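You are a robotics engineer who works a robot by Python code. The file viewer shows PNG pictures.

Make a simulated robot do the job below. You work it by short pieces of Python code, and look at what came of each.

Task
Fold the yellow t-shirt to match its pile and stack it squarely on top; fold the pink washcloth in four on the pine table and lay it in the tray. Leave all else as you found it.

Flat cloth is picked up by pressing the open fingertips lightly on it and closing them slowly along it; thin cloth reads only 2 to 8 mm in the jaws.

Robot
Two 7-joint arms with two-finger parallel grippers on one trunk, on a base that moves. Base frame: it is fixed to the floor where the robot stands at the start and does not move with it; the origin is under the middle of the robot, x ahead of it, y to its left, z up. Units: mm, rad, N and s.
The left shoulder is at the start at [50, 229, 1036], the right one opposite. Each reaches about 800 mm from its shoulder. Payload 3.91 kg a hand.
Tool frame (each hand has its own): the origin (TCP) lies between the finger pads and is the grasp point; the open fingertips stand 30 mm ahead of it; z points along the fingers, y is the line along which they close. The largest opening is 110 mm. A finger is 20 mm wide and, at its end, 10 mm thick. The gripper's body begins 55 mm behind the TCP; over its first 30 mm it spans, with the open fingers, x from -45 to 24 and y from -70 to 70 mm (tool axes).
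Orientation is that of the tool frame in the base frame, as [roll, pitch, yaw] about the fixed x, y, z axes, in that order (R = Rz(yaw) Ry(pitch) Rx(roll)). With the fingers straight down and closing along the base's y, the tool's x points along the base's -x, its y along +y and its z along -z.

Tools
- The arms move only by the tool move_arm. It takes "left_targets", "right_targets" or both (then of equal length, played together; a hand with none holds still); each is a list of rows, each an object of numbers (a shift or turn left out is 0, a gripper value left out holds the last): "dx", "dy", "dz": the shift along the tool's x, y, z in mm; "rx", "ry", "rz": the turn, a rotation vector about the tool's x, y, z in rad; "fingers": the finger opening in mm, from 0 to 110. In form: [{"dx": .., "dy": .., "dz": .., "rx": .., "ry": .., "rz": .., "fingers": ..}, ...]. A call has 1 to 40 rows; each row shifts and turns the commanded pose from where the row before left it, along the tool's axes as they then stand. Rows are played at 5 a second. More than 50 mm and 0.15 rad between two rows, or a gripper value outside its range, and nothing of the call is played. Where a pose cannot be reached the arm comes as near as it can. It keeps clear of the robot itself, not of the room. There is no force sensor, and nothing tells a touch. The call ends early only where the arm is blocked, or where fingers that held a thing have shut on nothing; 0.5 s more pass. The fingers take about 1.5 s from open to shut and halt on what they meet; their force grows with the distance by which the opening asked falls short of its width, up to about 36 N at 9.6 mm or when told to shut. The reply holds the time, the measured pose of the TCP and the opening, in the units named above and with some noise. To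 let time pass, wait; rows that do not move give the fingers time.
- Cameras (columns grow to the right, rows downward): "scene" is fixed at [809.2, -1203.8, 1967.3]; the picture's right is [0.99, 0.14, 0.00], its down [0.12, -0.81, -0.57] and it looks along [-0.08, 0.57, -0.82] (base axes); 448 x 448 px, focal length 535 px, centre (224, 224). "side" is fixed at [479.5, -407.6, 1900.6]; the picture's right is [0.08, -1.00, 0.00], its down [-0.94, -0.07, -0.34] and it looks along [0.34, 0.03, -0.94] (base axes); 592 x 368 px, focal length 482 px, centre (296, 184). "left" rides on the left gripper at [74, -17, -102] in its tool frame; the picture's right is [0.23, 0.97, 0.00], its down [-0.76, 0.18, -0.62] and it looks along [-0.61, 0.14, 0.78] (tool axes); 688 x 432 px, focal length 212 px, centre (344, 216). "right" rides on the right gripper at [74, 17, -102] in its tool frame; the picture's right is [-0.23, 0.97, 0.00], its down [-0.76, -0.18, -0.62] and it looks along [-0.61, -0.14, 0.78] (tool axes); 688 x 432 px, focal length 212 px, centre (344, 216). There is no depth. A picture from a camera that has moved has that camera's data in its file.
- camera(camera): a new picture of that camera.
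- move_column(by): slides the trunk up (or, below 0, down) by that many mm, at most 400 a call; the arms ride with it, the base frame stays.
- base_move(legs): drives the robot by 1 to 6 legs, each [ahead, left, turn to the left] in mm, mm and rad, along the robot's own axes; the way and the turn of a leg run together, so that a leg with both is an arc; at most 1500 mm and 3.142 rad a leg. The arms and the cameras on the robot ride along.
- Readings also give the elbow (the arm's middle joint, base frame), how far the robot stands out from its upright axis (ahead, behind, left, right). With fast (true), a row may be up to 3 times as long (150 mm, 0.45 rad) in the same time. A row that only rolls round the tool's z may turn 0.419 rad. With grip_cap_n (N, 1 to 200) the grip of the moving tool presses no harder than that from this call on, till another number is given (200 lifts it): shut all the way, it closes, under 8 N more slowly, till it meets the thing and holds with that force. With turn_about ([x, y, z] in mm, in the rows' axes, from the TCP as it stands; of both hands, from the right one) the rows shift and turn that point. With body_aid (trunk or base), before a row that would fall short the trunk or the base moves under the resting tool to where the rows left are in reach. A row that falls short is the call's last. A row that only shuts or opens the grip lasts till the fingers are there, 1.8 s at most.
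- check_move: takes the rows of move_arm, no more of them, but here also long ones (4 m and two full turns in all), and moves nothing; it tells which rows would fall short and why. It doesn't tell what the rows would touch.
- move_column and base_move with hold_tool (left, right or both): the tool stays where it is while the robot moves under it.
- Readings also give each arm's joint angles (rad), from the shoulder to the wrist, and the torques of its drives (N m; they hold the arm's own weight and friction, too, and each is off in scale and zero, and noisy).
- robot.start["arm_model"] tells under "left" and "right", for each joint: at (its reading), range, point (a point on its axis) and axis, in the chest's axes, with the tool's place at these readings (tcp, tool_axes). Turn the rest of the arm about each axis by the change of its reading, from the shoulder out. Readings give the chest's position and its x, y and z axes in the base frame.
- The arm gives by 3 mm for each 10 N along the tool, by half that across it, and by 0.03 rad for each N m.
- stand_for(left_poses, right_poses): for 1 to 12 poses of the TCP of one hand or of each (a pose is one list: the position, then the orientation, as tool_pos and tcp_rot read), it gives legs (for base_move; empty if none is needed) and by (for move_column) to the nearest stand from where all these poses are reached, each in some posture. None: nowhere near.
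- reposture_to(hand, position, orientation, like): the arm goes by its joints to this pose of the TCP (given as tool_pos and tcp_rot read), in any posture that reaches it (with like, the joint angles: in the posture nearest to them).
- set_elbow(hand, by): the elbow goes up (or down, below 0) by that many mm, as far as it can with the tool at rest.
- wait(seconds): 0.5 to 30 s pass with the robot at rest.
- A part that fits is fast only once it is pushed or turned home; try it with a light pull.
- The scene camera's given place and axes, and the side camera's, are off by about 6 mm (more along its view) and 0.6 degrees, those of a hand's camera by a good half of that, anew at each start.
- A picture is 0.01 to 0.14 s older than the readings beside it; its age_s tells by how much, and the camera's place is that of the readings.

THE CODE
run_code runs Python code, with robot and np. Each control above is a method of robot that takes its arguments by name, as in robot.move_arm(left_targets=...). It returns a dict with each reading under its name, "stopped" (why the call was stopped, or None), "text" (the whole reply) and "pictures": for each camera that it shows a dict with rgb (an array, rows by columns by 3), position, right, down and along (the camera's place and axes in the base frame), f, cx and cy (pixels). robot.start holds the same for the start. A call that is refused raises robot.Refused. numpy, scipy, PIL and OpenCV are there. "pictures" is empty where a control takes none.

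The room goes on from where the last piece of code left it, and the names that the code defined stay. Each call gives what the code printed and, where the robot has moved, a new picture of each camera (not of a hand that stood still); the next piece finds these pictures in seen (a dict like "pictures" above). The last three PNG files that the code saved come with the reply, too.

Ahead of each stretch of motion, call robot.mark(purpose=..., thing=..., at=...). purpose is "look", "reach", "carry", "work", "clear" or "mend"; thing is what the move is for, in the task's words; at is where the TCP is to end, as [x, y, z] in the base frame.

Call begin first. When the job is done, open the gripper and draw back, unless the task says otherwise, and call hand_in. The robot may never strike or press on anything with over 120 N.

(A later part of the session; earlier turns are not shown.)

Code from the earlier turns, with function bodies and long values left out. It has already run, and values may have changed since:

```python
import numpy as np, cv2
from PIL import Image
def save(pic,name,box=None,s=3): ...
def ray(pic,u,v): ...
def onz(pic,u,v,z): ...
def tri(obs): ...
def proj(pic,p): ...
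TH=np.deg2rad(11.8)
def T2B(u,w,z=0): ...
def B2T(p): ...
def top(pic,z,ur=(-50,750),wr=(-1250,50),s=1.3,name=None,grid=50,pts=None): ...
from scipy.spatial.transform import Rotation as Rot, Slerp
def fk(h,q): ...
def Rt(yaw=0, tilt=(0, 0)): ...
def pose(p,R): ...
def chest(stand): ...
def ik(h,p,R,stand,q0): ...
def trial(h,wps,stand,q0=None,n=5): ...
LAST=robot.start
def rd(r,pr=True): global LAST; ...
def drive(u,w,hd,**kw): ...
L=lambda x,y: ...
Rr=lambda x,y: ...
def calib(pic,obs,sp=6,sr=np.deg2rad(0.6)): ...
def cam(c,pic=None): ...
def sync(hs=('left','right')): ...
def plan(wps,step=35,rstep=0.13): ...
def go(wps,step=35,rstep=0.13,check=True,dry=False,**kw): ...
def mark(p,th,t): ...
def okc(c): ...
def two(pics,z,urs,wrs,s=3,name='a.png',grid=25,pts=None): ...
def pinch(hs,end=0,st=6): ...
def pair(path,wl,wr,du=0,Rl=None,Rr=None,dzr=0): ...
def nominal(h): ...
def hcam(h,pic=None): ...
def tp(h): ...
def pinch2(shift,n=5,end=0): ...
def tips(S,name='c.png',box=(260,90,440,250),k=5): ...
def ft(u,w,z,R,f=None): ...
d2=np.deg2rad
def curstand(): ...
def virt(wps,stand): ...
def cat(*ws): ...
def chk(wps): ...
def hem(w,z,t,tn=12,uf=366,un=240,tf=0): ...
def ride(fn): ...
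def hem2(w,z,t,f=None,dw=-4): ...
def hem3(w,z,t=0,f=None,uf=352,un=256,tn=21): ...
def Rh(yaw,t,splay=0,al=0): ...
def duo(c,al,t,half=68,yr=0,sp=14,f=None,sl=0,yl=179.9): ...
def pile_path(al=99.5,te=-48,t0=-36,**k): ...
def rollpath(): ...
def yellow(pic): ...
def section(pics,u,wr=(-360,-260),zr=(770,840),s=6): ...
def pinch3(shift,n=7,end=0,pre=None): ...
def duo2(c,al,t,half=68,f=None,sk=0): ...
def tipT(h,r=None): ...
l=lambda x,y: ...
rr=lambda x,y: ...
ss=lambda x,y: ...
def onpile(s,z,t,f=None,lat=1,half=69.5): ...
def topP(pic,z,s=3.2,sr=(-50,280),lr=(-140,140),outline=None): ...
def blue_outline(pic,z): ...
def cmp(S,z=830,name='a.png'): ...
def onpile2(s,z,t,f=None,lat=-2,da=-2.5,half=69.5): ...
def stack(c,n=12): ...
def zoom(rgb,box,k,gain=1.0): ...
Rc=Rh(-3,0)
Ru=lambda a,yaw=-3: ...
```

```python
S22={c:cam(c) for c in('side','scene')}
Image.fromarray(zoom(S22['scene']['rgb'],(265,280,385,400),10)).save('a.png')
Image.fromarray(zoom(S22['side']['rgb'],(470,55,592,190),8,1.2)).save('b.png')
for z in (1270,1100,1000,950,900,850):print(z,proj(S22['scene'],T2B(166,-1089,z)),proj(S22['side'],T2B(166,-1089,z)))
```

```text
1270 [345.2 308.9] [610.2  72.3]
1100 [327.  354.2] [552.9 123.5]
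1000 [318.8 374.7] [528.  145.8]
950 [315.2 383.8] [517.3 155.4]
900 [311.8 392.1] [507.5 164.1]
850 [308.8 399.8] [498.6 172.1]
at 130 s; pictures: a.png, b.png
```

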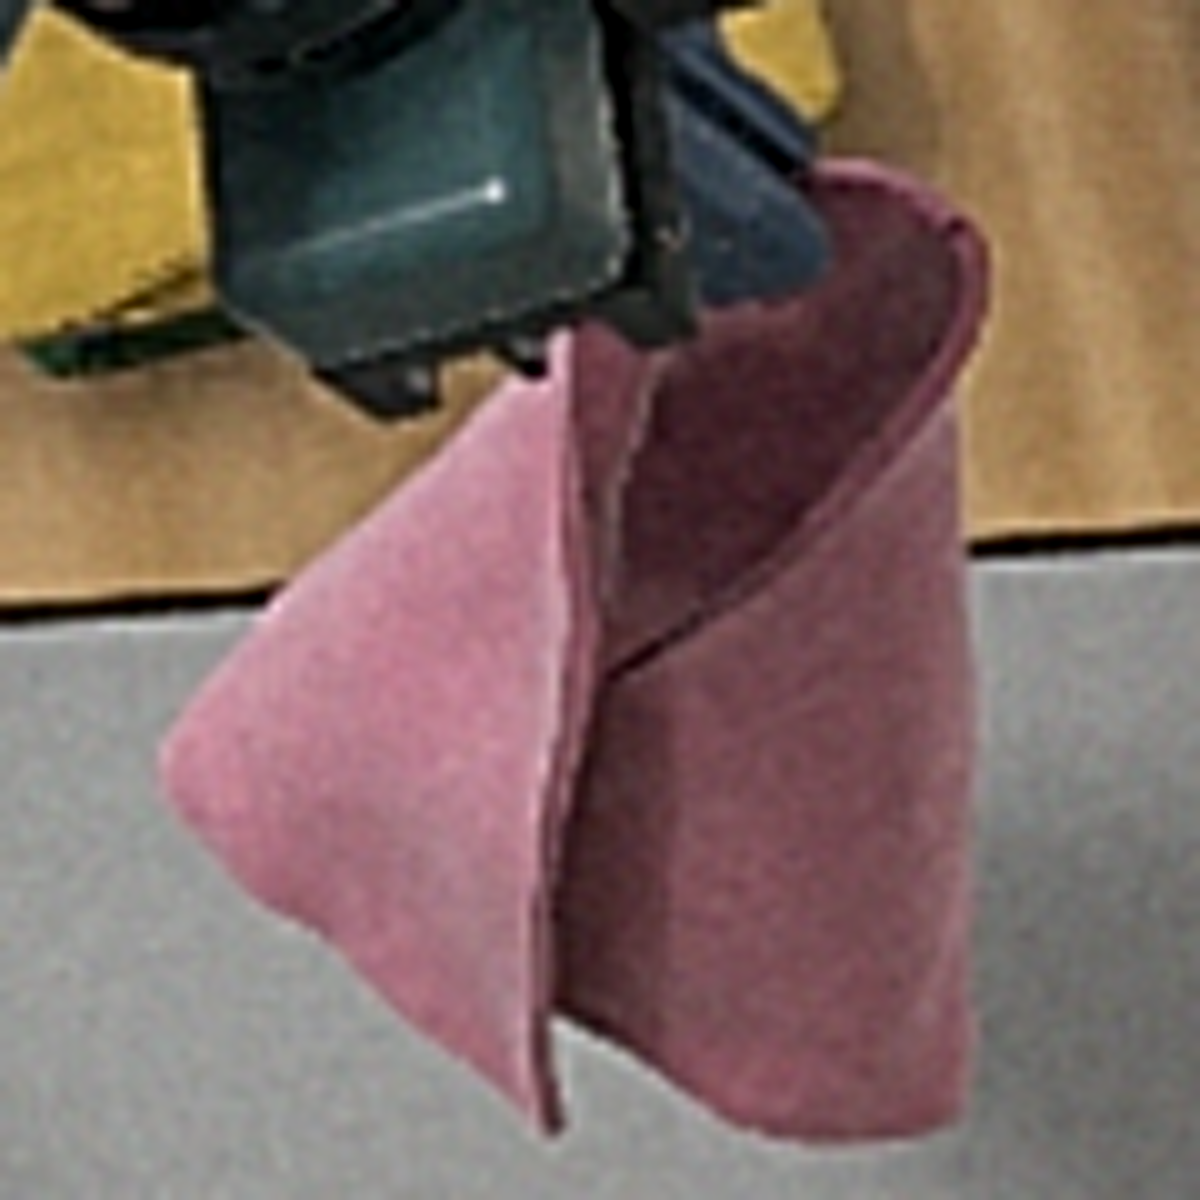

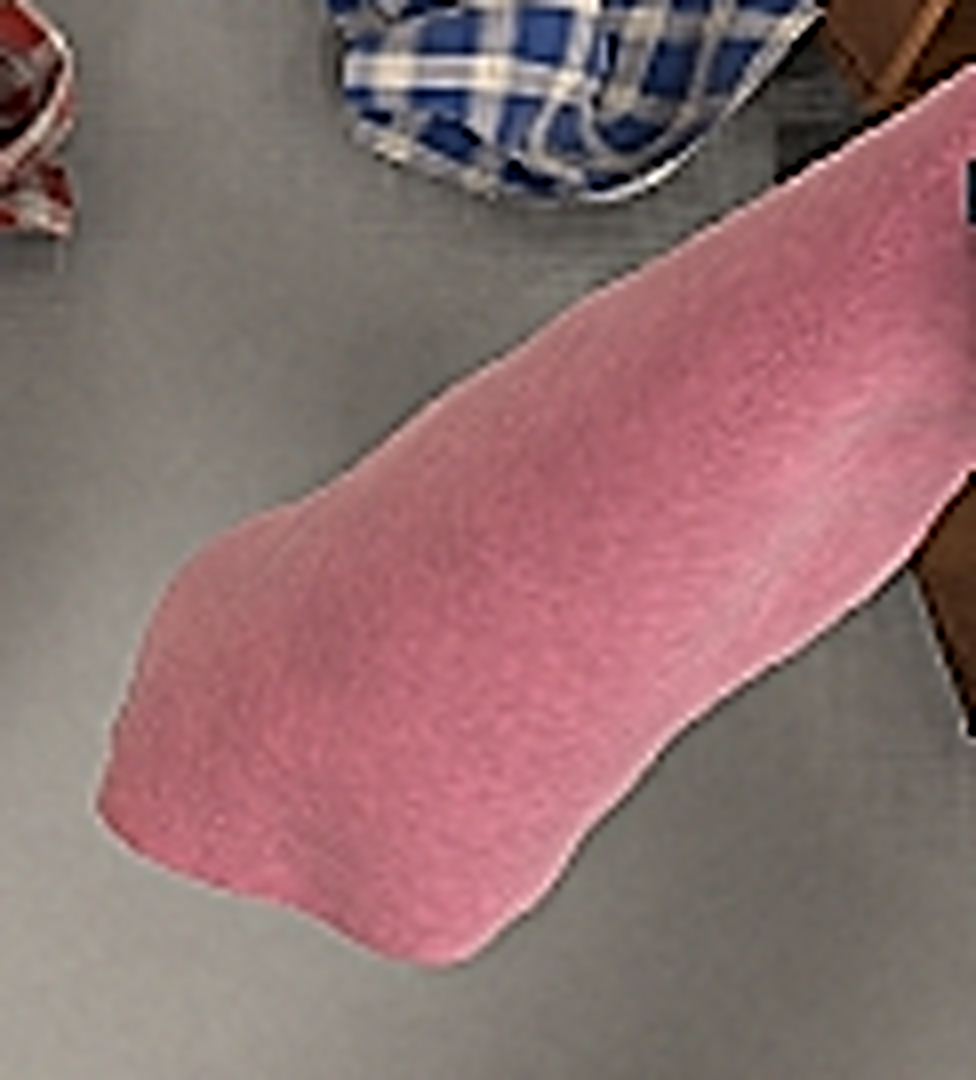

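```python
At=T2B(*tipT('right'))
for z in (1040,1020,1000,980,960):
    p=onz(S22['scene'],320.2,393.6,z);print('B',B2T(p),np.linalg.norm(p-At))
for z in (940,920,900,880):
    p=onz(S22['side'],482.3,155.6,z);print('C',B2T(p),np.linalg.norm(p-At),proj(S22['scene'],p))
def Rf(f,x):
    """tool frame from the fingers' direction and the camera side, both in table axes"""
    M=Rot.from_euler('z',TH).as_matrix();f=np.array(f,float);f/=np.linalg.norm(f);x=np.array(x,float);x-=f*(x@f);x/=np.linalg.norm(x)
    return M@np.stack([x,np.cross(f,x),f],1)
Rr1=Rf((0.25,0.25,-1),(0,1,0));Rl1=Rf((1,-0.35,-0.15),(0,0,1))
st=(-270,-450,0,1180)
chk(virt({'right':[ft(280,-680,1272,Rf((0.5,0.1,-1),(-0.7,0.7,0))),ft(330,-520,1240,Rr1),ft(330,-520,1240,Rr1)],'left':[ft(220,-330,1010,Rf((0.8,-0.2,-1),(0.6,-0.8,0.5))),ft(150,-430,965,Rl1),ft(280,-490,965,Rl1)]},st))
```

```text
B [  155.4 -1135.2  1040. ] 236.7692615923296
B [  159.2 -1129.2  1020. ] 255.26733292218145
B [  163.  -1123.2  1000. ] 274.1613438609176
B [  166.8 -1117.1   980. ] 293.3748061204951
B [  170.5 -1111.1   960. ] 312.84886839022676
C [  177.9 -1020.    940. ] 339.4401130441057 [314.9 350.6]
C [  185.2 -1029.3   920. ] 357.67519403905163 [318.  358.6]
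C [  192.5 -1038.5   900. ] 376.4603282992407 [321.  366.4]
C [  199.8 -1047.8   880. ] 395.717188659138 [323.9 374. ]
left hand would fall short: row 2, 3 (row 2: joint 5 at its end (1 is at the shoulder); short by 78.0 mm and 0.524 rad; another posture of the arm reaches the last pose; with body_aid the robot looks for a place from which the rows are in reach)
at 131 s; pictures: scene, side
```

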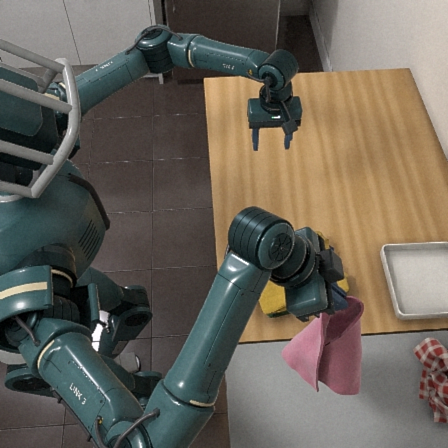

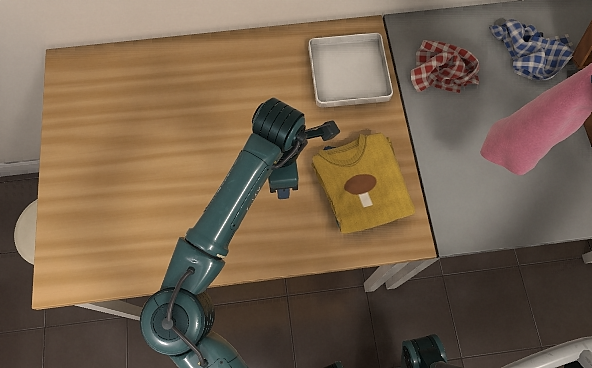

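```python
for zt in (1180,1120):
  for az in (-40,-60,-80):
    for dn in (-0.1,-0.35):
        f=np.array([np.cos(d2(az)),np.sin(d2(az)),dn]);g=np.array([f[0],f[1],0])
        Rl1=Rf(f,(0,0,1));yw=-90+az
        Rr1=Rf((0.25,0.25,-1),(-np.cos(d2(yw)),-np.sin(d2(yw)),0))
        Ap=np.array([290,-540,1225.]);Bp=Ap-g*35+[0,0,-272]
        w={'right':[ft(270,-680,1250,Rf((0.5,0.1,-1),(-0.5,0.8,0))),ft(*Ap,Rr1),ft(*Ap,Rr1),ft(280,-560,1200,Rf((0.1,0.3,-1),(0.3,1,0))),ft(250,-580,1120,Rf((0,0.3,-1),(0,1,0)))],
           'left':[ft(220,-320,1010,Rf(g*0.8+[0,0,-1],(0.1,-1,0.5))),ft(*(Bp-g*110),Rl1),ft(*(Bp+g*15),Rl1),ft(250,-400,1030,Rf((0.2,-0.8,-0.7),(0,-0.7,0.8))),ft(250,-320,1120,Rf((0,-0.2,-1),(0,-1,0)))]}
        print('==',zt,az,dn);chk(virt(w,(-270,-450,0,zt)))
```

```text
== 1180 -40 -0.1
every row is in reach
== 1180 -40 -0.35
left hand would fall short: row 3 (row 3: the arm would meet the robot's body; short by 40.0 mm and 0.0 rad; another posture of the arm reaches the last pose; with body_aid the robot looks for a place from which the rows are in reach)
== 1180 -60 -0.1
every row is in reach
== 1180 -60 -0.35
every row is in reach
== 1180 -80 -0.1
every row is in reach
== 1180 -80 -0.35
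every row is in reach
== 1120 -40 -0.1
every row is in reach
== 1120 -40 -0.35
every row is in reach
== 1120 -60 -0.1
every row is in reach
== 1120 -60 -0.35
every row is in reach
== 1120 -80 -0.1
every row is in reach
== 1120 -80 -0.35
every row is in reach
at 131 s; pictures: scene, side
```

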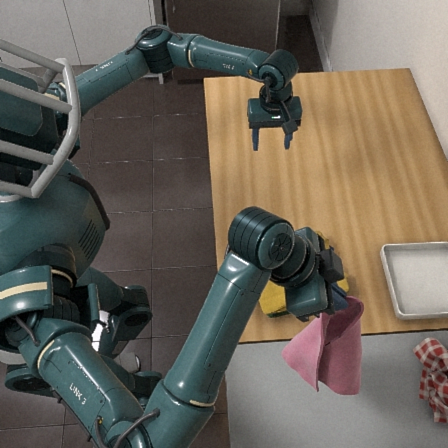

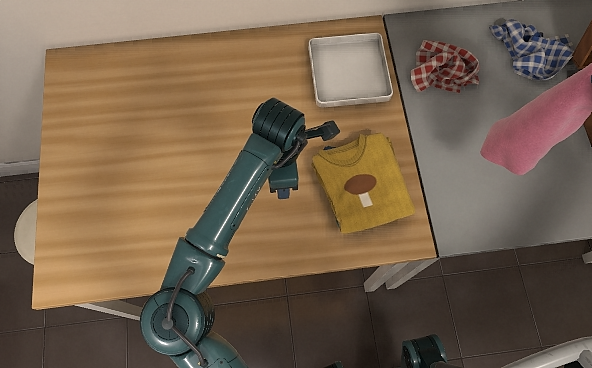

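```python
sync()
mark('carry','pink washcloth',(290,-520,1222))
r=ride(lambda:drive(-270,-450,0))
g=np.array([np.cos(d2(-60)),np.sin(d2(-60)),0]);Rl1=Rf(g+[0,0,-0.12],(0,0,1))
Ap=np.array([290,-520,1192.]);Bp=Ap-g*38+[0,0,-272]
wps={'right':[ft(262,-660,1268,Rh(-55,0,20)),ft(285,-560,1235,Rh(-110,0,6)),ft(*Ap,Rh(-150,0,0))],
     'left':[ft(235,-290,1030,Rf((0.2,-0.45,-1),(0.1,-1,0.5)),60),ft(205,-320,975,Rf((0.4,-0.8,-0.7),(0.2,-0.6,0.8))),ft(*(Bp-g*140+[0,0,15]),Rl1)]}
r=go(wps,step=28,rstep=0.11)
print(tipT('right'),tipT('left'))
```

```text
leg [139.6782193782858, 375.207712397561, -0.16607119242942675]
left T [ 269.  -289.8 1100.3] w 60.2 q [ 1.72  0.48 -1.45  1.29 -1.5   1.79 -0.91] tau [16.3  0.   5.8  0.4 -0.   0.   0.1]
right T [ 206.7 -785.6 1297.4] w 5.4 q [ 2.17  1.04 -1.43  1.69 -1.63  1.77 -2.32] tau [ 8.9 -2.2  4.5 -2.5 -0.5 -0.2 -0.1]
base [-274.4 -445.7 1179. ] hd 0.000 clock 134.8
left meas-cmd [ 0.1 -0.3  0.9]
right meas-cmd [-0.3 -0.2  0.8]
rows 23
left T [ 186.2 -339.6  939.6] w 60.2 q [ 0.36  0.88 -0.78  1.9  -0.92  0.32 -1.38] tau [ 9.4  5.4  4.9  4.9  0.2 -0.2  0. ]
right T [ 289.5 -519.  1223.5] w 5.3 q [ 2.05  0.09 -1.7   0.72 -1.19  1.86  0.14] tau [14.9  2.9  3.1 -2.6 -0.2  0.1 -0.2]
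base [-274.3 -445.5 1178.5] hd 0.000 clock 140.1
right meas-cmd [-0.5  1.   1.5] rot 0.005
left meas-cmd [0.1 0.5 1. ] rot 0.007
[ 289.6 -518.9 1193.5] [ 201.  -365.4  936.2]
at 140 s; pictures: scene, right, left, side
```

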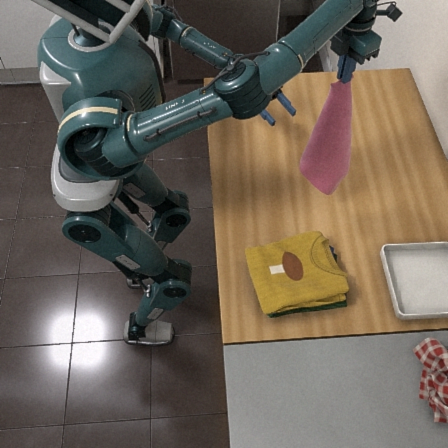

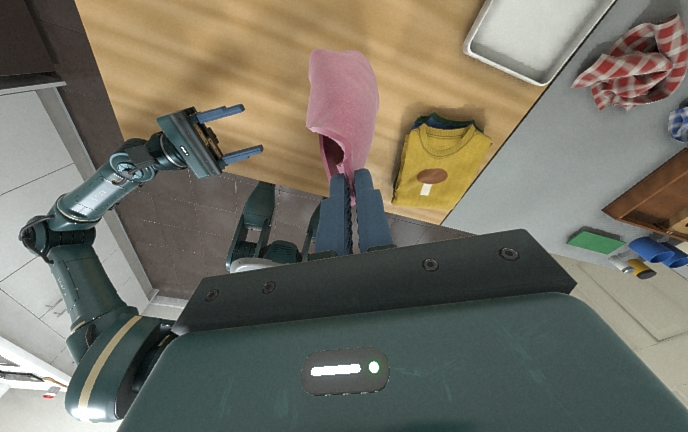

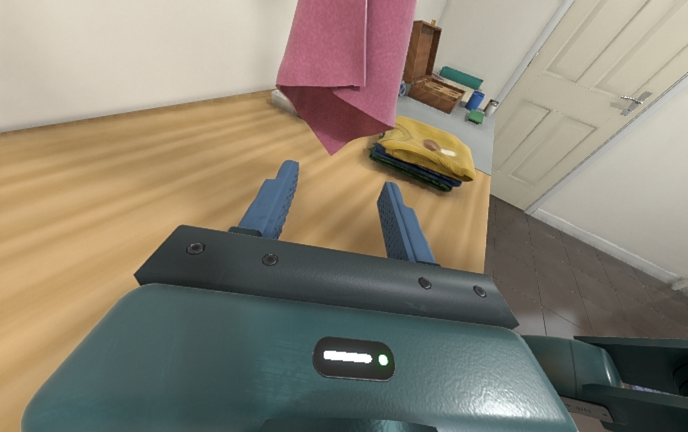

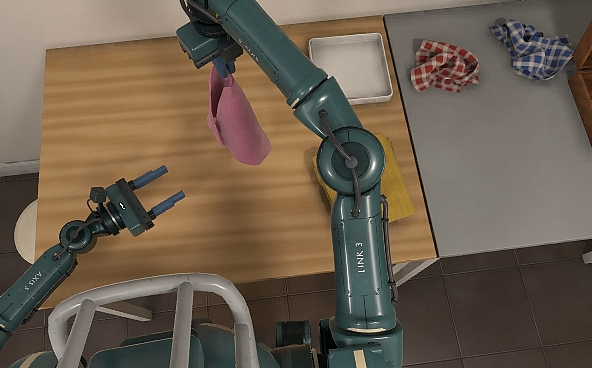

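```python
S23={c:cam(c) for c in('side','scene')};S23.update({h:hcam(h) for h in('left','right')})
Image.fromarray(zoom(S23['left']['rgb'],(255,0,435,170),7)).save('a.png')
Image.fromarray(np.hstack([zoom(S23['side']['rgb'],(190,50,290,180),7,1.2),zoom(S23['scene']['rgb'],(285,70,370,200),7)])).save('b.png')
Image.fromarray(zoom(S23['right']['rgb'],(280,30,410,220),6)).save('c.png')
```

```text
at 143 s; pictures: a.png, b.png, c.png
```

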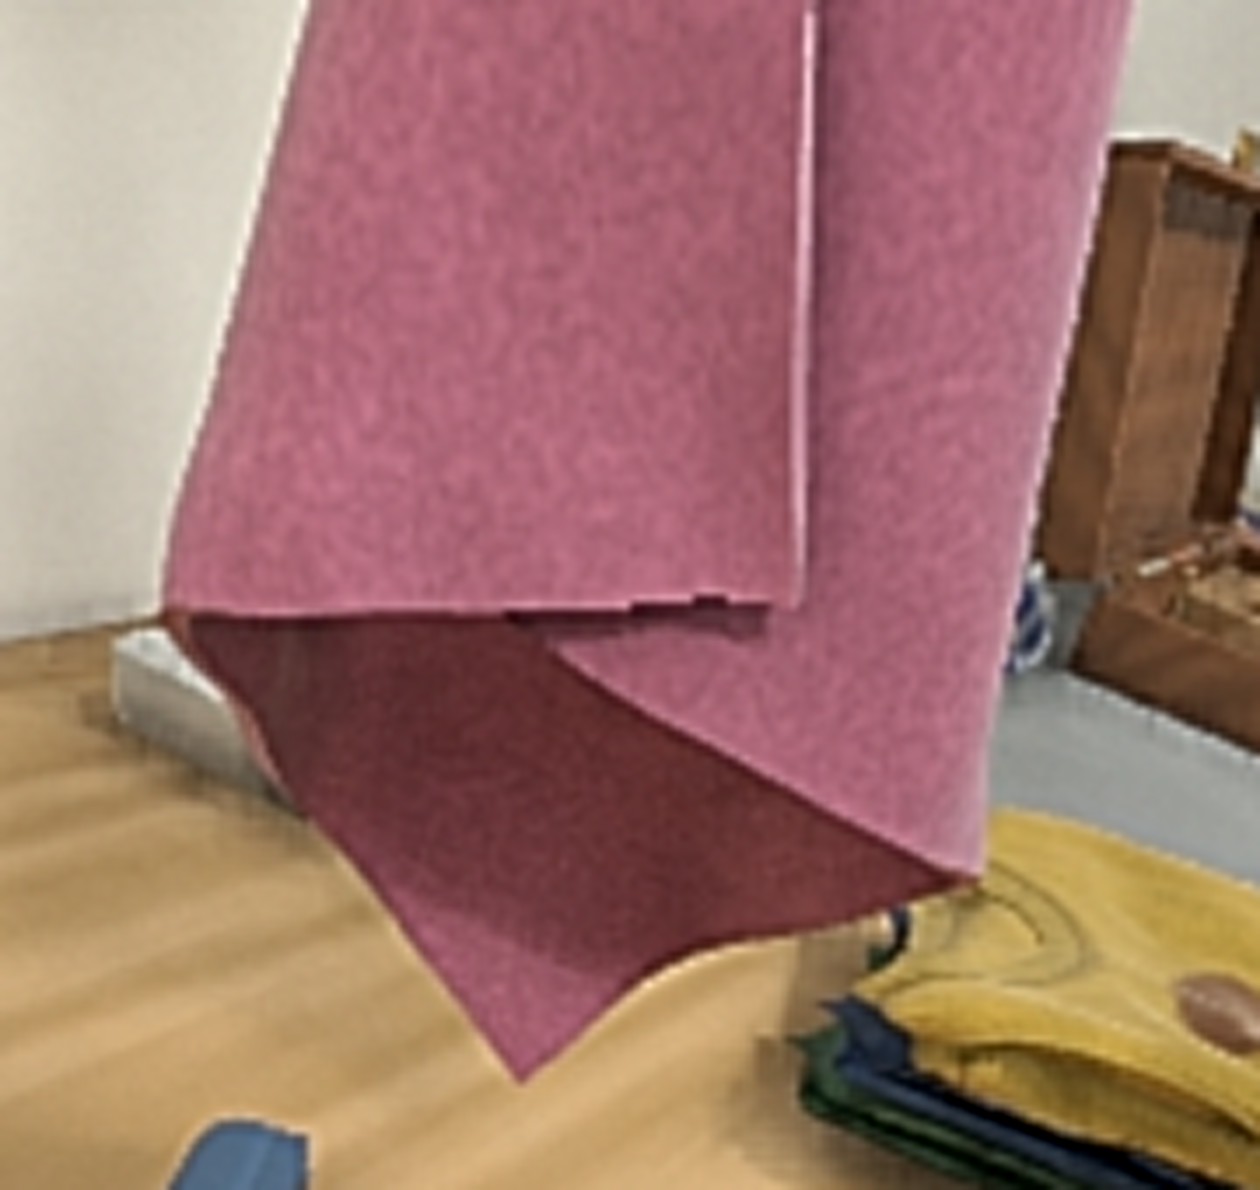

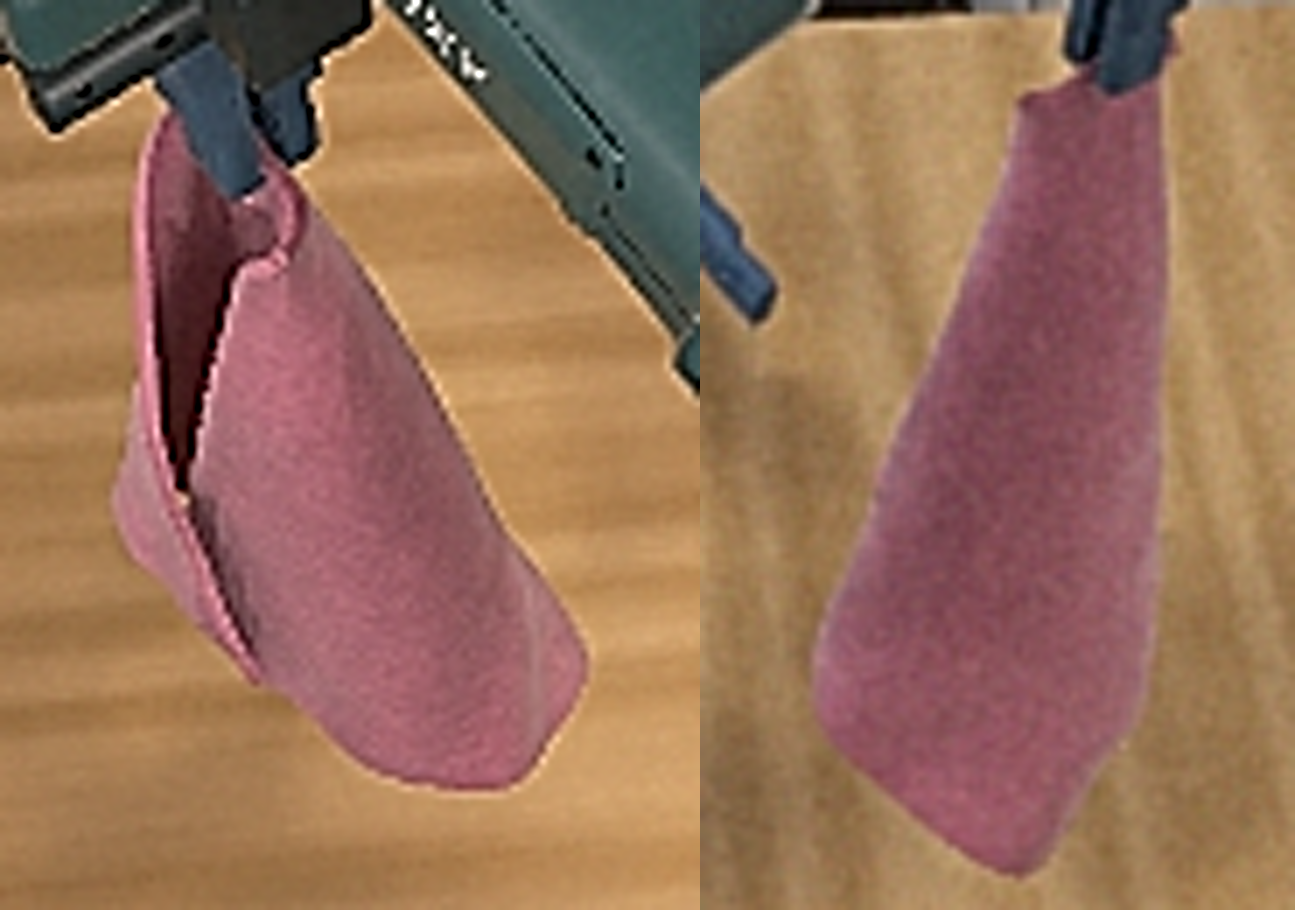

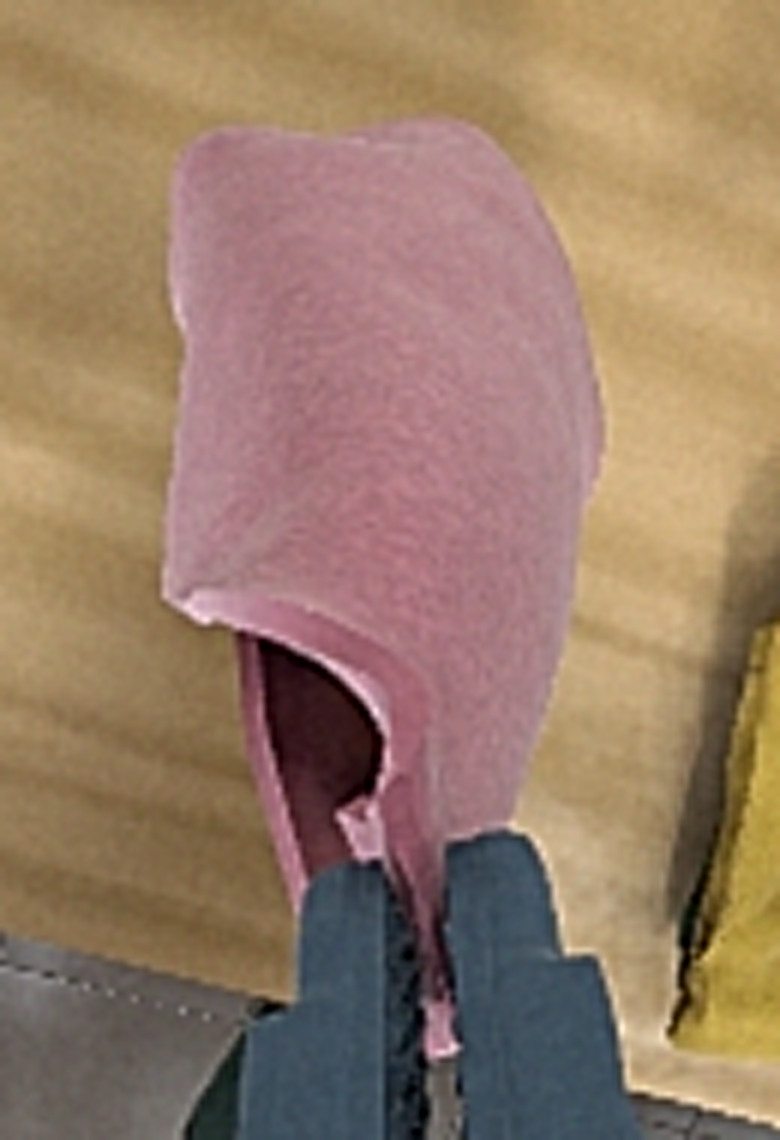

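```python
l=lambda x,y:(S23['left'],255+x/7,y/7);sdd=lambda x,y:(S23['side'],190+x/7,50+y/7);ss=lambda x,y:(S23['scene'],285+(x-700)/7,70+y/7)
At=T2B(*tipT('right'))
for k_,o in {'B':[l(800,603),sdd(258,685)],'flap':[l(168,610),sdd(113,505)],'C':[l(522,1082),ss(1025,877)],'Dfold':[l(980,878),ss(818,700)],'Dfold2':[l(980,878),sdd(500,790)]}.items():
    p,e=tri(o);print(k_,B2T(p),e,np.linalg.norm(p-At))
print(proj(S23['side'],At),(190+262/7,50+185/7),proj(S23['scene'],At),(285+405/7,70+75/7))
for h in('left',):
    R=Rot.from_euler('xyz',LAST['left_tcp_rot']).as_matrix();p=np.array(LAST['left_tool_pos'])
    for y in(-35,35):print(proj(S23['side'],p+R@[0,y,30]))
Image.fromarray(zoom(S23['side']['rgb'],(110,150,210,230),10,1.2)).save('a.png')
```

```text
B [ 247.4 -482.   971.2] [0.9, 0.9] 229.29083675757497
flap [ 325.2 -438.2  948.1] [2.1, 2.1] 260.8026630498223
C [ 313.2 -552.2  832. ] [2.6, 2.6] 363.7428983383105
Dfold [ 222.6 -541.5  927.2] [0.3, 0.3] 275.494764883406
Dfold2 [ 223.8 -549.   924.5] [0.3, 0.3] 278.5848689887164
[228.8  68.8] (227.42857142857144, 76.42857142857143) [345.3  78.7] (342.85714285714283, 80.71428571428571)
[166.6 167.8]
[184.3 192.9]
at 143 s; pictures: a.png
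```

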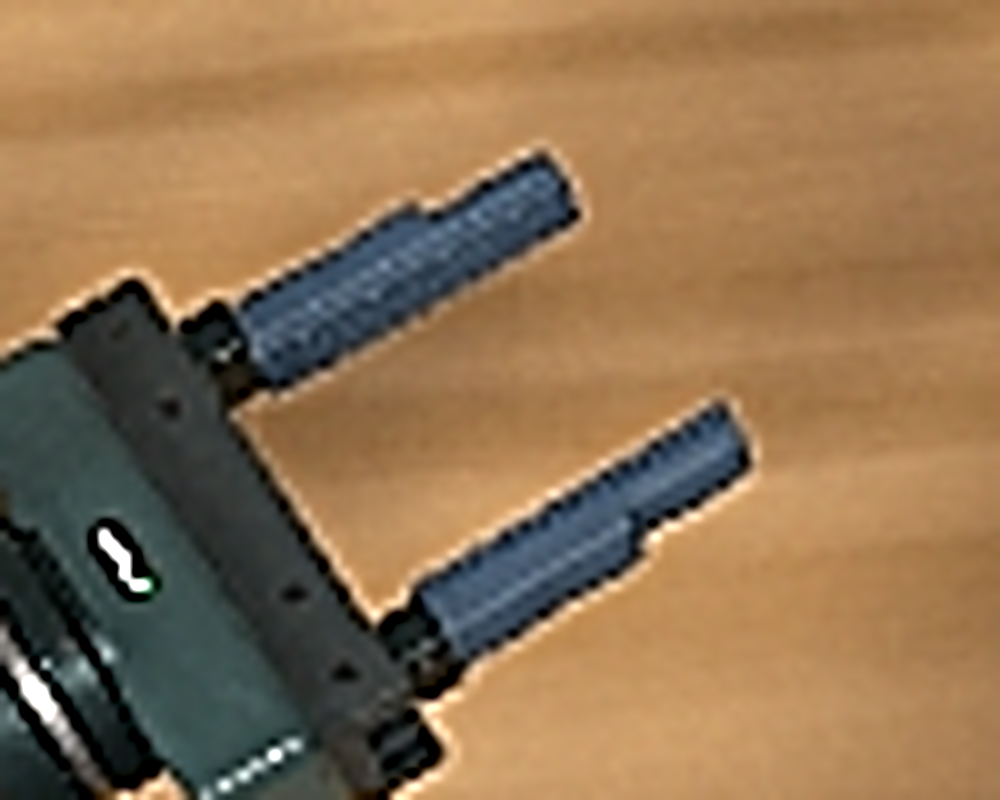

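```python
sync()
g=np.array([np.cos(d2(-46)),np.sin(d2(-46)),0]);Rl1=Rf(g+[0,0,-0.08],(0,0,1))
mark('reach','pink washcloth',(280,-440,985))
wps={'right':[ft(265,-500,1192,Rh(-225,0,0))],'left':[ft(208,-364,1090,Rl1,36)]}
r=go(wps,step=20,rstep=0.09)
```

```text
rows 15
left T [ 187.7 -342.9 1092.2] w 36.2 q [ 1.48  1.13 -1.74  2.28 -0.39 -0.37 -1.33] tau [ 9.4  0.1  6.4  1.5 -0.5 -0.1  0.1]
right T [ 265.4 -500.3 1221.5] w 5.3 q [ 2.12  0.11 -1.81  0.87 -1.04  1.8   1.54] tau [13.5  3.5  3.  -4.2 -0.2  0.2 -0.1]
base [-274.3 -445.5 1178.8] hd 0.000 clock 146.9
right meas-cmd [ 0.4 -0.3 -0.5] rot 0.006
left meas-cmd [ 0.5 -0.5 -0.2] rot 0.007
at 147 s; pictures: scene, right, left, side
```

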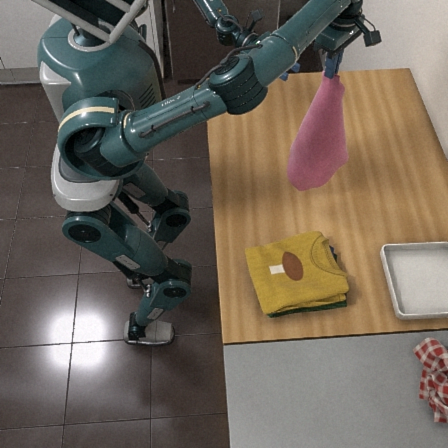

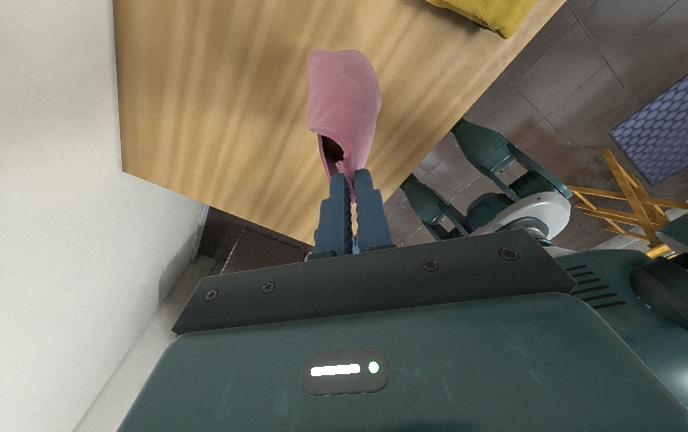

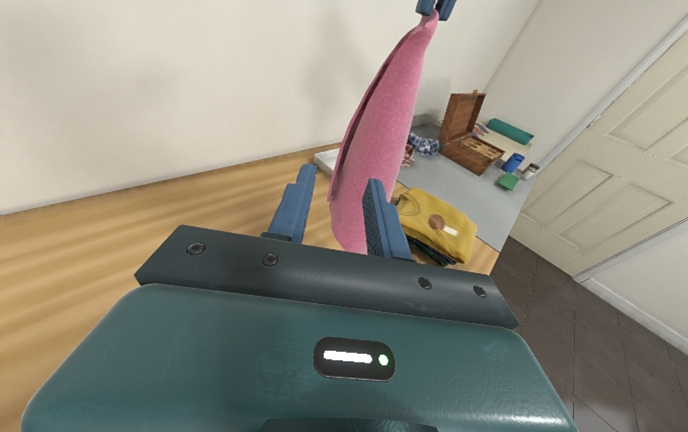

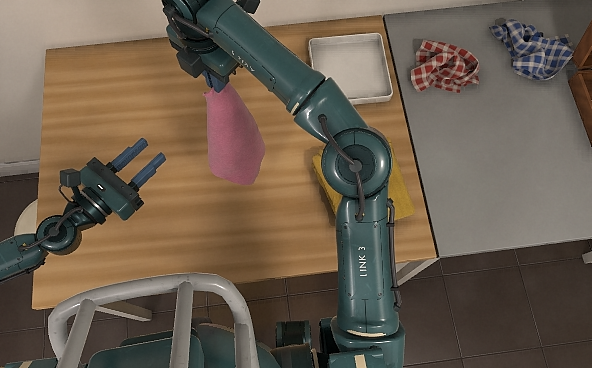

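```python
S24={c:cam(c) for c in('side','scene')};S24.update({h:hcam(h) for h in('left','right')})
Image.fromarray(zoom(S24['left']['rgb'],(240,0,460,270),5)).save('a.png')
Image.fromarray(np.hstack([zoom(S24['side']['rgb'],(170,55,280,185),7,1.2),zoom(S24['scene']['rgb'],(280,65,370,195),7)])).save('b.png')
Image.fromarray(zoom(S24['right']['rgb'],(240,30,410,220),6)).save('c.png')
```

```text
at 149 s; pictures: a.png, b.png, c.png
```

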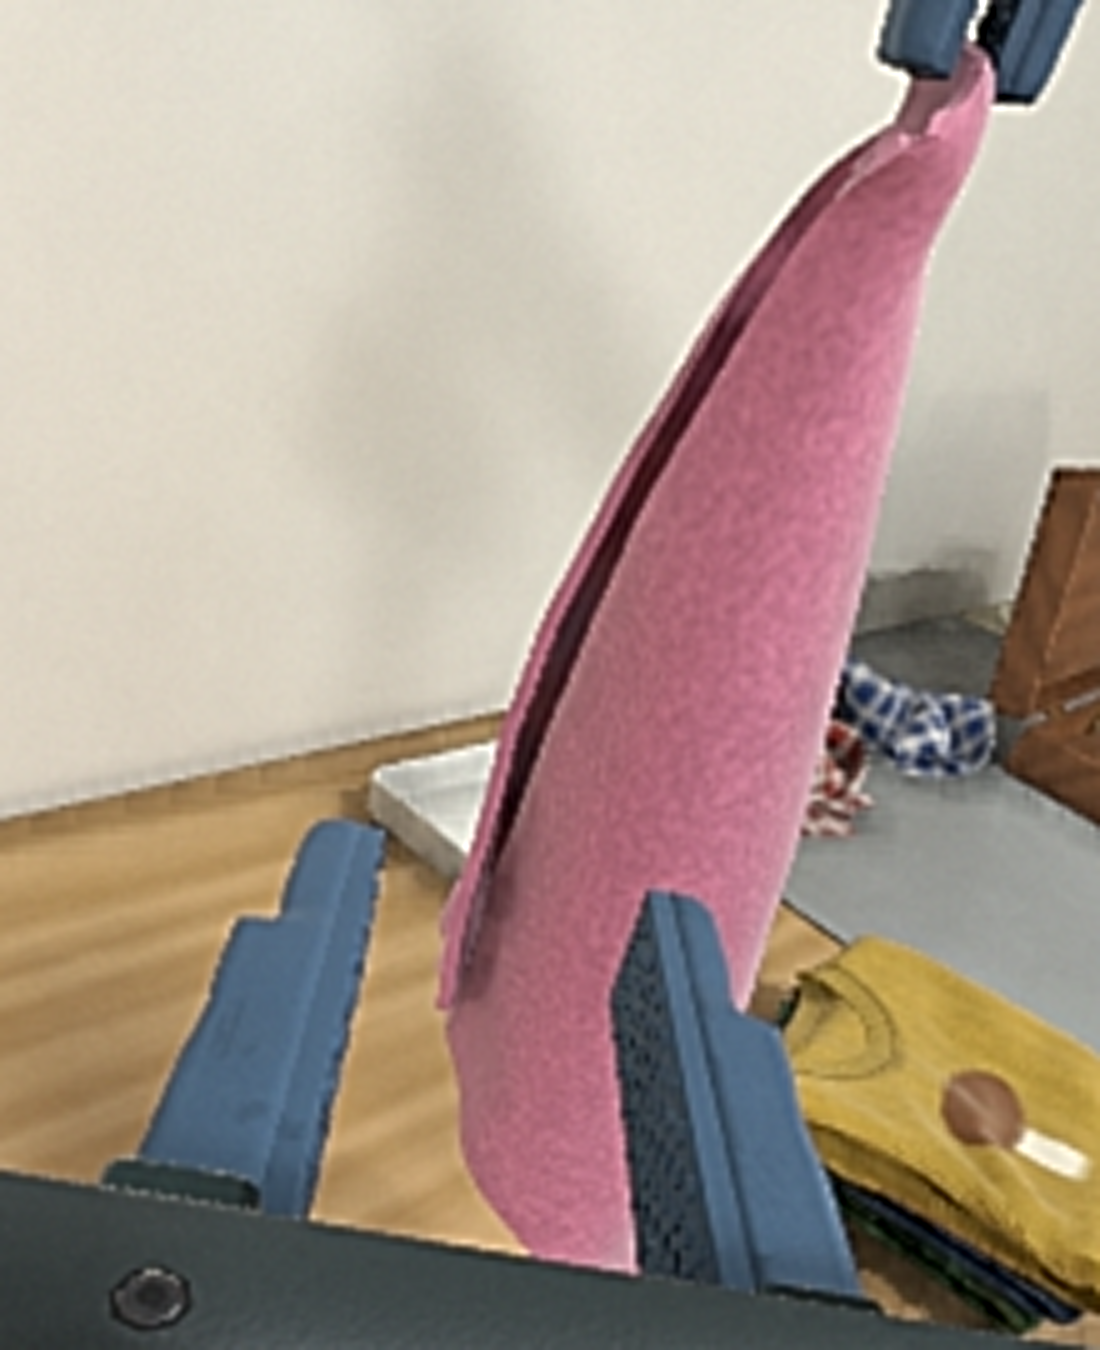

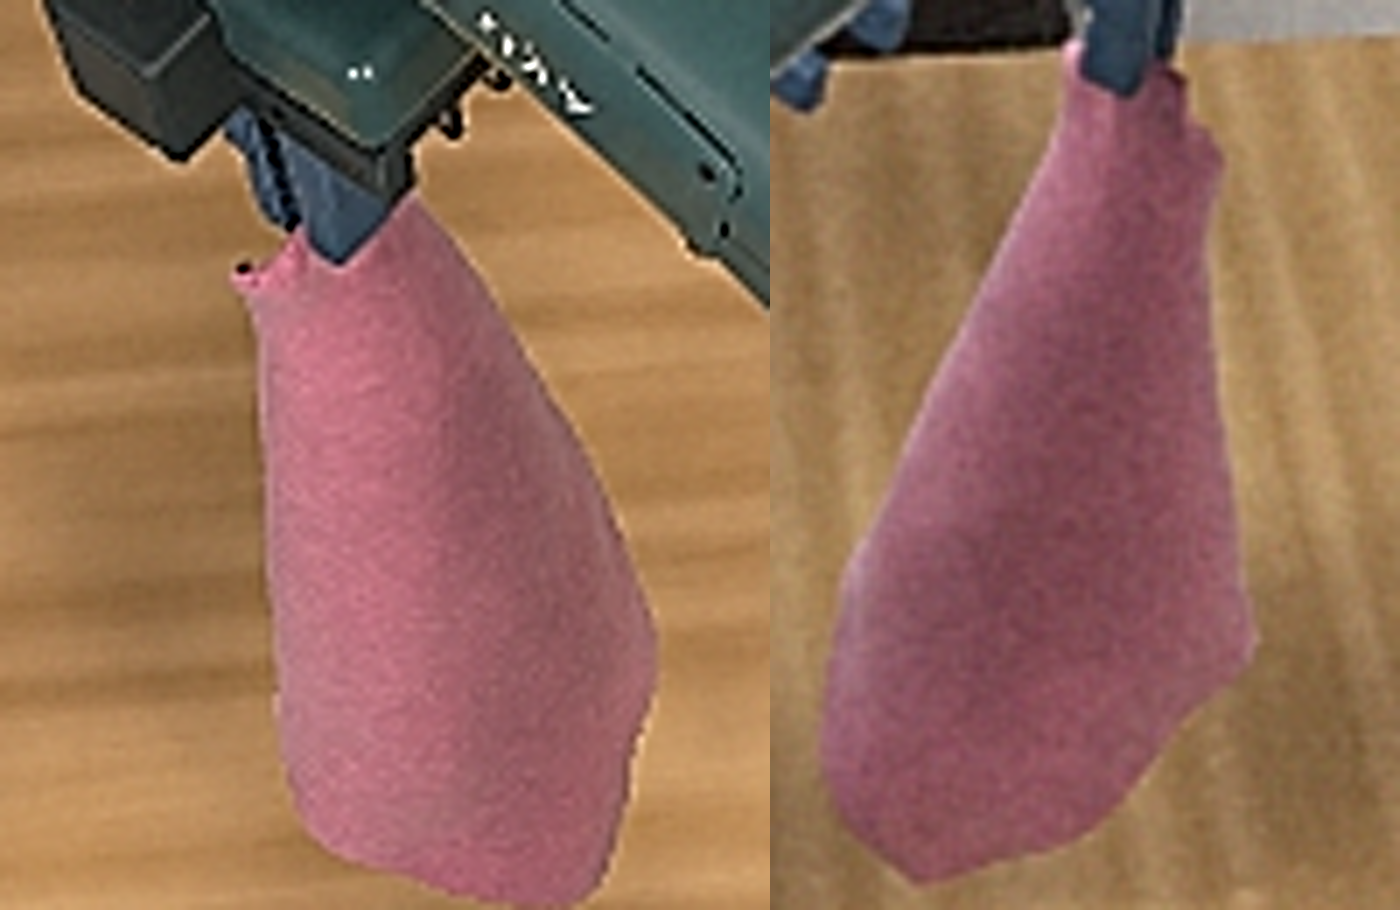

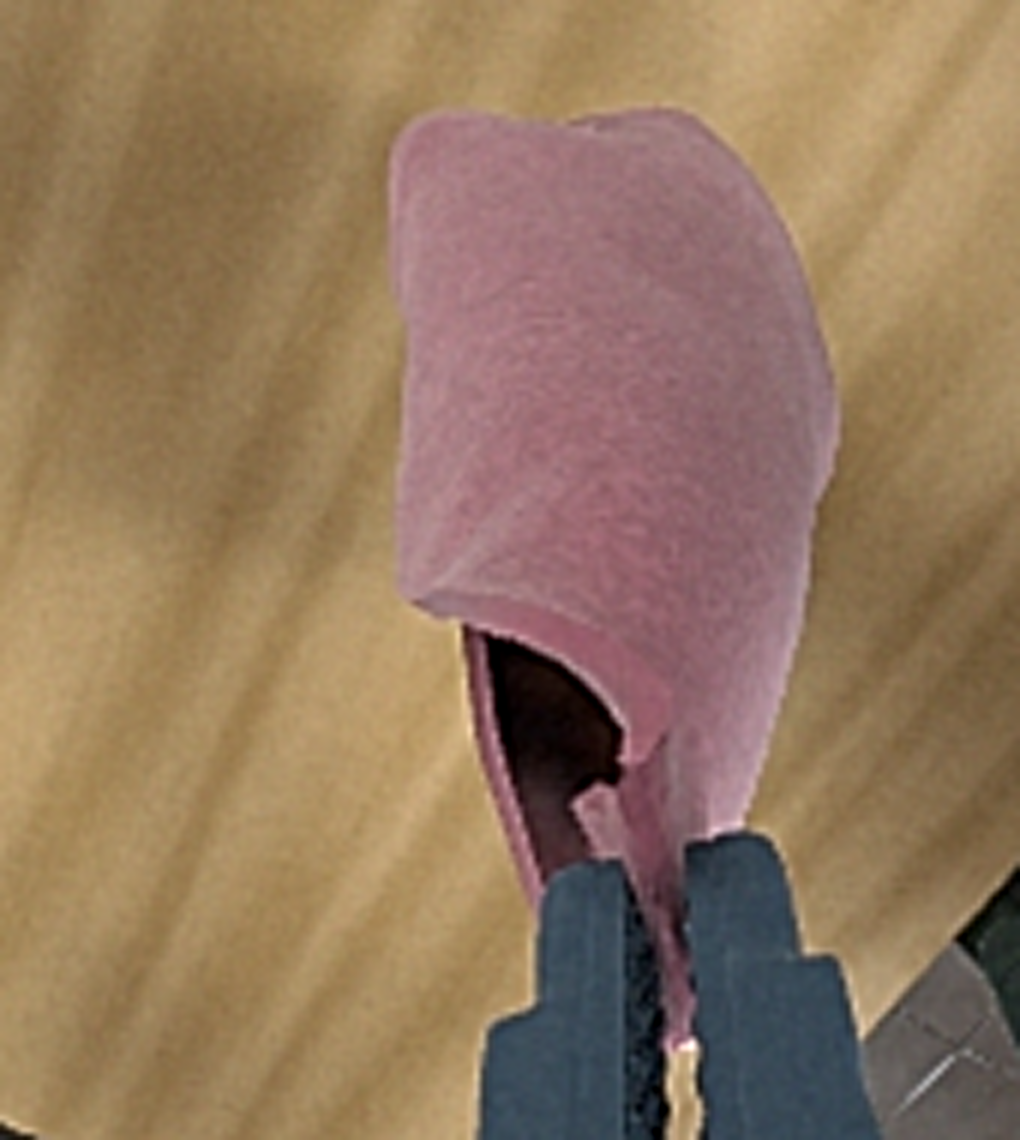

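```python
def moved(pic,frm,to):
    """camera pic, carried along with the hand's camera from frm to to"""
    A0=np.stack([frm[k] for k in('right','down','along')],1);A1=np.stack([to[k] for k in('right','down','along')],1)
    M=A1@np.linalg.inv(A0);d=dict(pic);d['position']=to['position']+M@(pic['position']-frm['position'])
    for k in('right','down','along'):d[k]=M@pic[k]
    return d
s23=moved(S23['side'],S23['right'],S24['right']);l23=moved(S23['left'],S23['right'],S24['right'])
def curve_tri(c1,pts1,c2,pts2):
    pts2=np.array(pts2,float);t=np.linspace(0,len(pts2)-1,300);dense=np.stack([np.interp(t,range(len(pts2)),pts2[:,i]) for i in(0,1)],1);out=[]
    for q in pts1:
        best=min((tri([(c1,*q),(c2,*d)]) for d in dense),key=lambda x:x[1][0]);out.append(best)
    return out
Bl=[(240+x/5,y/5) for x,y in[(830,175),(770,250),(700,355),(630,470),(560,600),(515,720),(485,850),(445,1005)]]
Bs=[(190+x/7,50+y/7) for x,y in[(170,115),(148,160),(140,250),(150,380),(175,490),(215,590),(258,685)]]
Dl=[(240+x/5,y/5) for x,y in[(900,140),(840,190),(780,270),(720,370),(650,490),(590,630)]]
Ds=[(190+x/7,50+y/7) for x,y in[(285,262),(245,268),(225,320),(205,400),(190,480)]]
def G(p):
    t=B2T(p);q=t[:2]-[265,-500];return np.array([q@g[:2],q@np.array([-g[1],g[0]]),t[2]])
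print('B edge (along g, left of g, z)')
for p,e in curve_tri(S24['left'],Bl,s23,Bs):print(G(p),B2T(p),e)
print('D edge')
for p,e in curve_tri(S24['left'],Dl,s23,Ds):print(G(p),B2T(p),e)
p,e=tri([(S24['left'],*Bl[-1]),(l23,255+800/7,603/7)]);print('B',G(p),e)
p,e=tri([(S24['left'],240+443/5,925/5),(l23,255+168/7,610/7)]);print('flap',G(p),e)
print('cam',G(S24['left']['position']),G(s23['position']),G(l23['position']),'A',G(onz(S24['left'],240+975/5,75/5,1192)))
```

```text
B edge (along g, left of g, z)
[  29.2   11.4 1174.5] [ 293.5 -513.1 1174.5] [2.0, 2.0]
[  34.9   15.7 1159.9] [ 300.5 -514.2 1159.9] [0.0, 0.0]
[  35.6   23.8 1137.9] [ 306.9 -509.1 1137.9] [0.0, 0.0]
[  29.5   33.2 1112.5] [ 309.4 -498.2 1112.5] [0.1, 0.1]
[  17.6   43.2 1082.7] [ 308.3 -482.7 1082.7] [0.0, 0.0]
[  10.6   47.6 1052.2] [ 306.6 -474.6 1052.2] [0.1, 0.1]
[  10.9   47.1 1011.1] [ 306.5 -475.1 1011.1] [0.0, 0.0]
[ -6.9  49.1 964.9] [ 295.5 -460.9  964.9] [0.0, 0.0]
D edge
[ -25.6   12.9 1181.4] [ 256.5 -472.6 1181.4] [1.7, 1.7]
[ -18.9   16.6 1173.4] [ 263.8 -474.8 1173.4] [0.0, 0.0]
[ -10.4   20.7 1160. ] [ 272.7 -478.1 1160. ] [0.0, 0.0]
[  -6.8   25.4 1141.8] [ 278.6 -477.5 1141.8] [0.0, 0.0]
[  -3.7   31.9 1116.9] [ 285.3 -475.2 1116.9] [0.0, 0.0]
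[   5.5   35.2 1081.6] [ 294.2 -479.5 1081.6] [0.0, 0.0]
B [-18.   50.4 971.2] [2.2, 2.2]
flap [ 69.7  50.9 943.6] [3.0, 3.0]
cam [-262.    68.7 1175.4] [-425.5  175.3 1893.3] [   9.6  299.  1022.5] A [ -18.8    1.3 1192. ]
at 149 s; pictures: none, as the robot has not moved
```

```python
sync(['left']);gn=np.array([-g[1],g[0]])
def padwp(a,l_,z,az,op,f=None,dn=-0.08):
    d=np.array([np.cos(d2(az)),np.sin(d2(az))]);c=np.array([265,-500])+a*g[:2]+l_*gn+np.array([-d[1],d[0]])*op/2
    return ft(c[0],c[1],z,Rf((d[0],d[1],dn),(0,0,1)),f)
r=go({'left':[padwp(-45,57,1070,-61,30,30),padwp(12,41,1066,-61,30),padwp(36,35,1064,-61,30)]},step=[22,12,8])
Image.fromarray(zoom(hcam('left')['rgb'],(230,0,470,270),5)).save('a.png')
```

```text
rows 13
left T [ 314.  -468.8 1067.1] w 30.3 q [ 1.26  0.56 -1.44  1.54 -0.59  0.11 -1.24] tau [15.8  1.   6.9  2.1  0.1 -0.4  0. ]
right T [ 265.5 -500.4 1221.5] w 5.3 q [ 2.12  0.11 -1.81  0.87 -1.04  1.8   1.54] tau [14.4  3.   3.1 -3.9 -0.1  0.3 -0.1]
base [-274.3 -445.5 1178.8] hd 0.000 clock 151.6
left meas-cmd [ 0.2 -0.7  0.7] rot 0.004
at 152 s; pictures: scene, left, side, a.png
```

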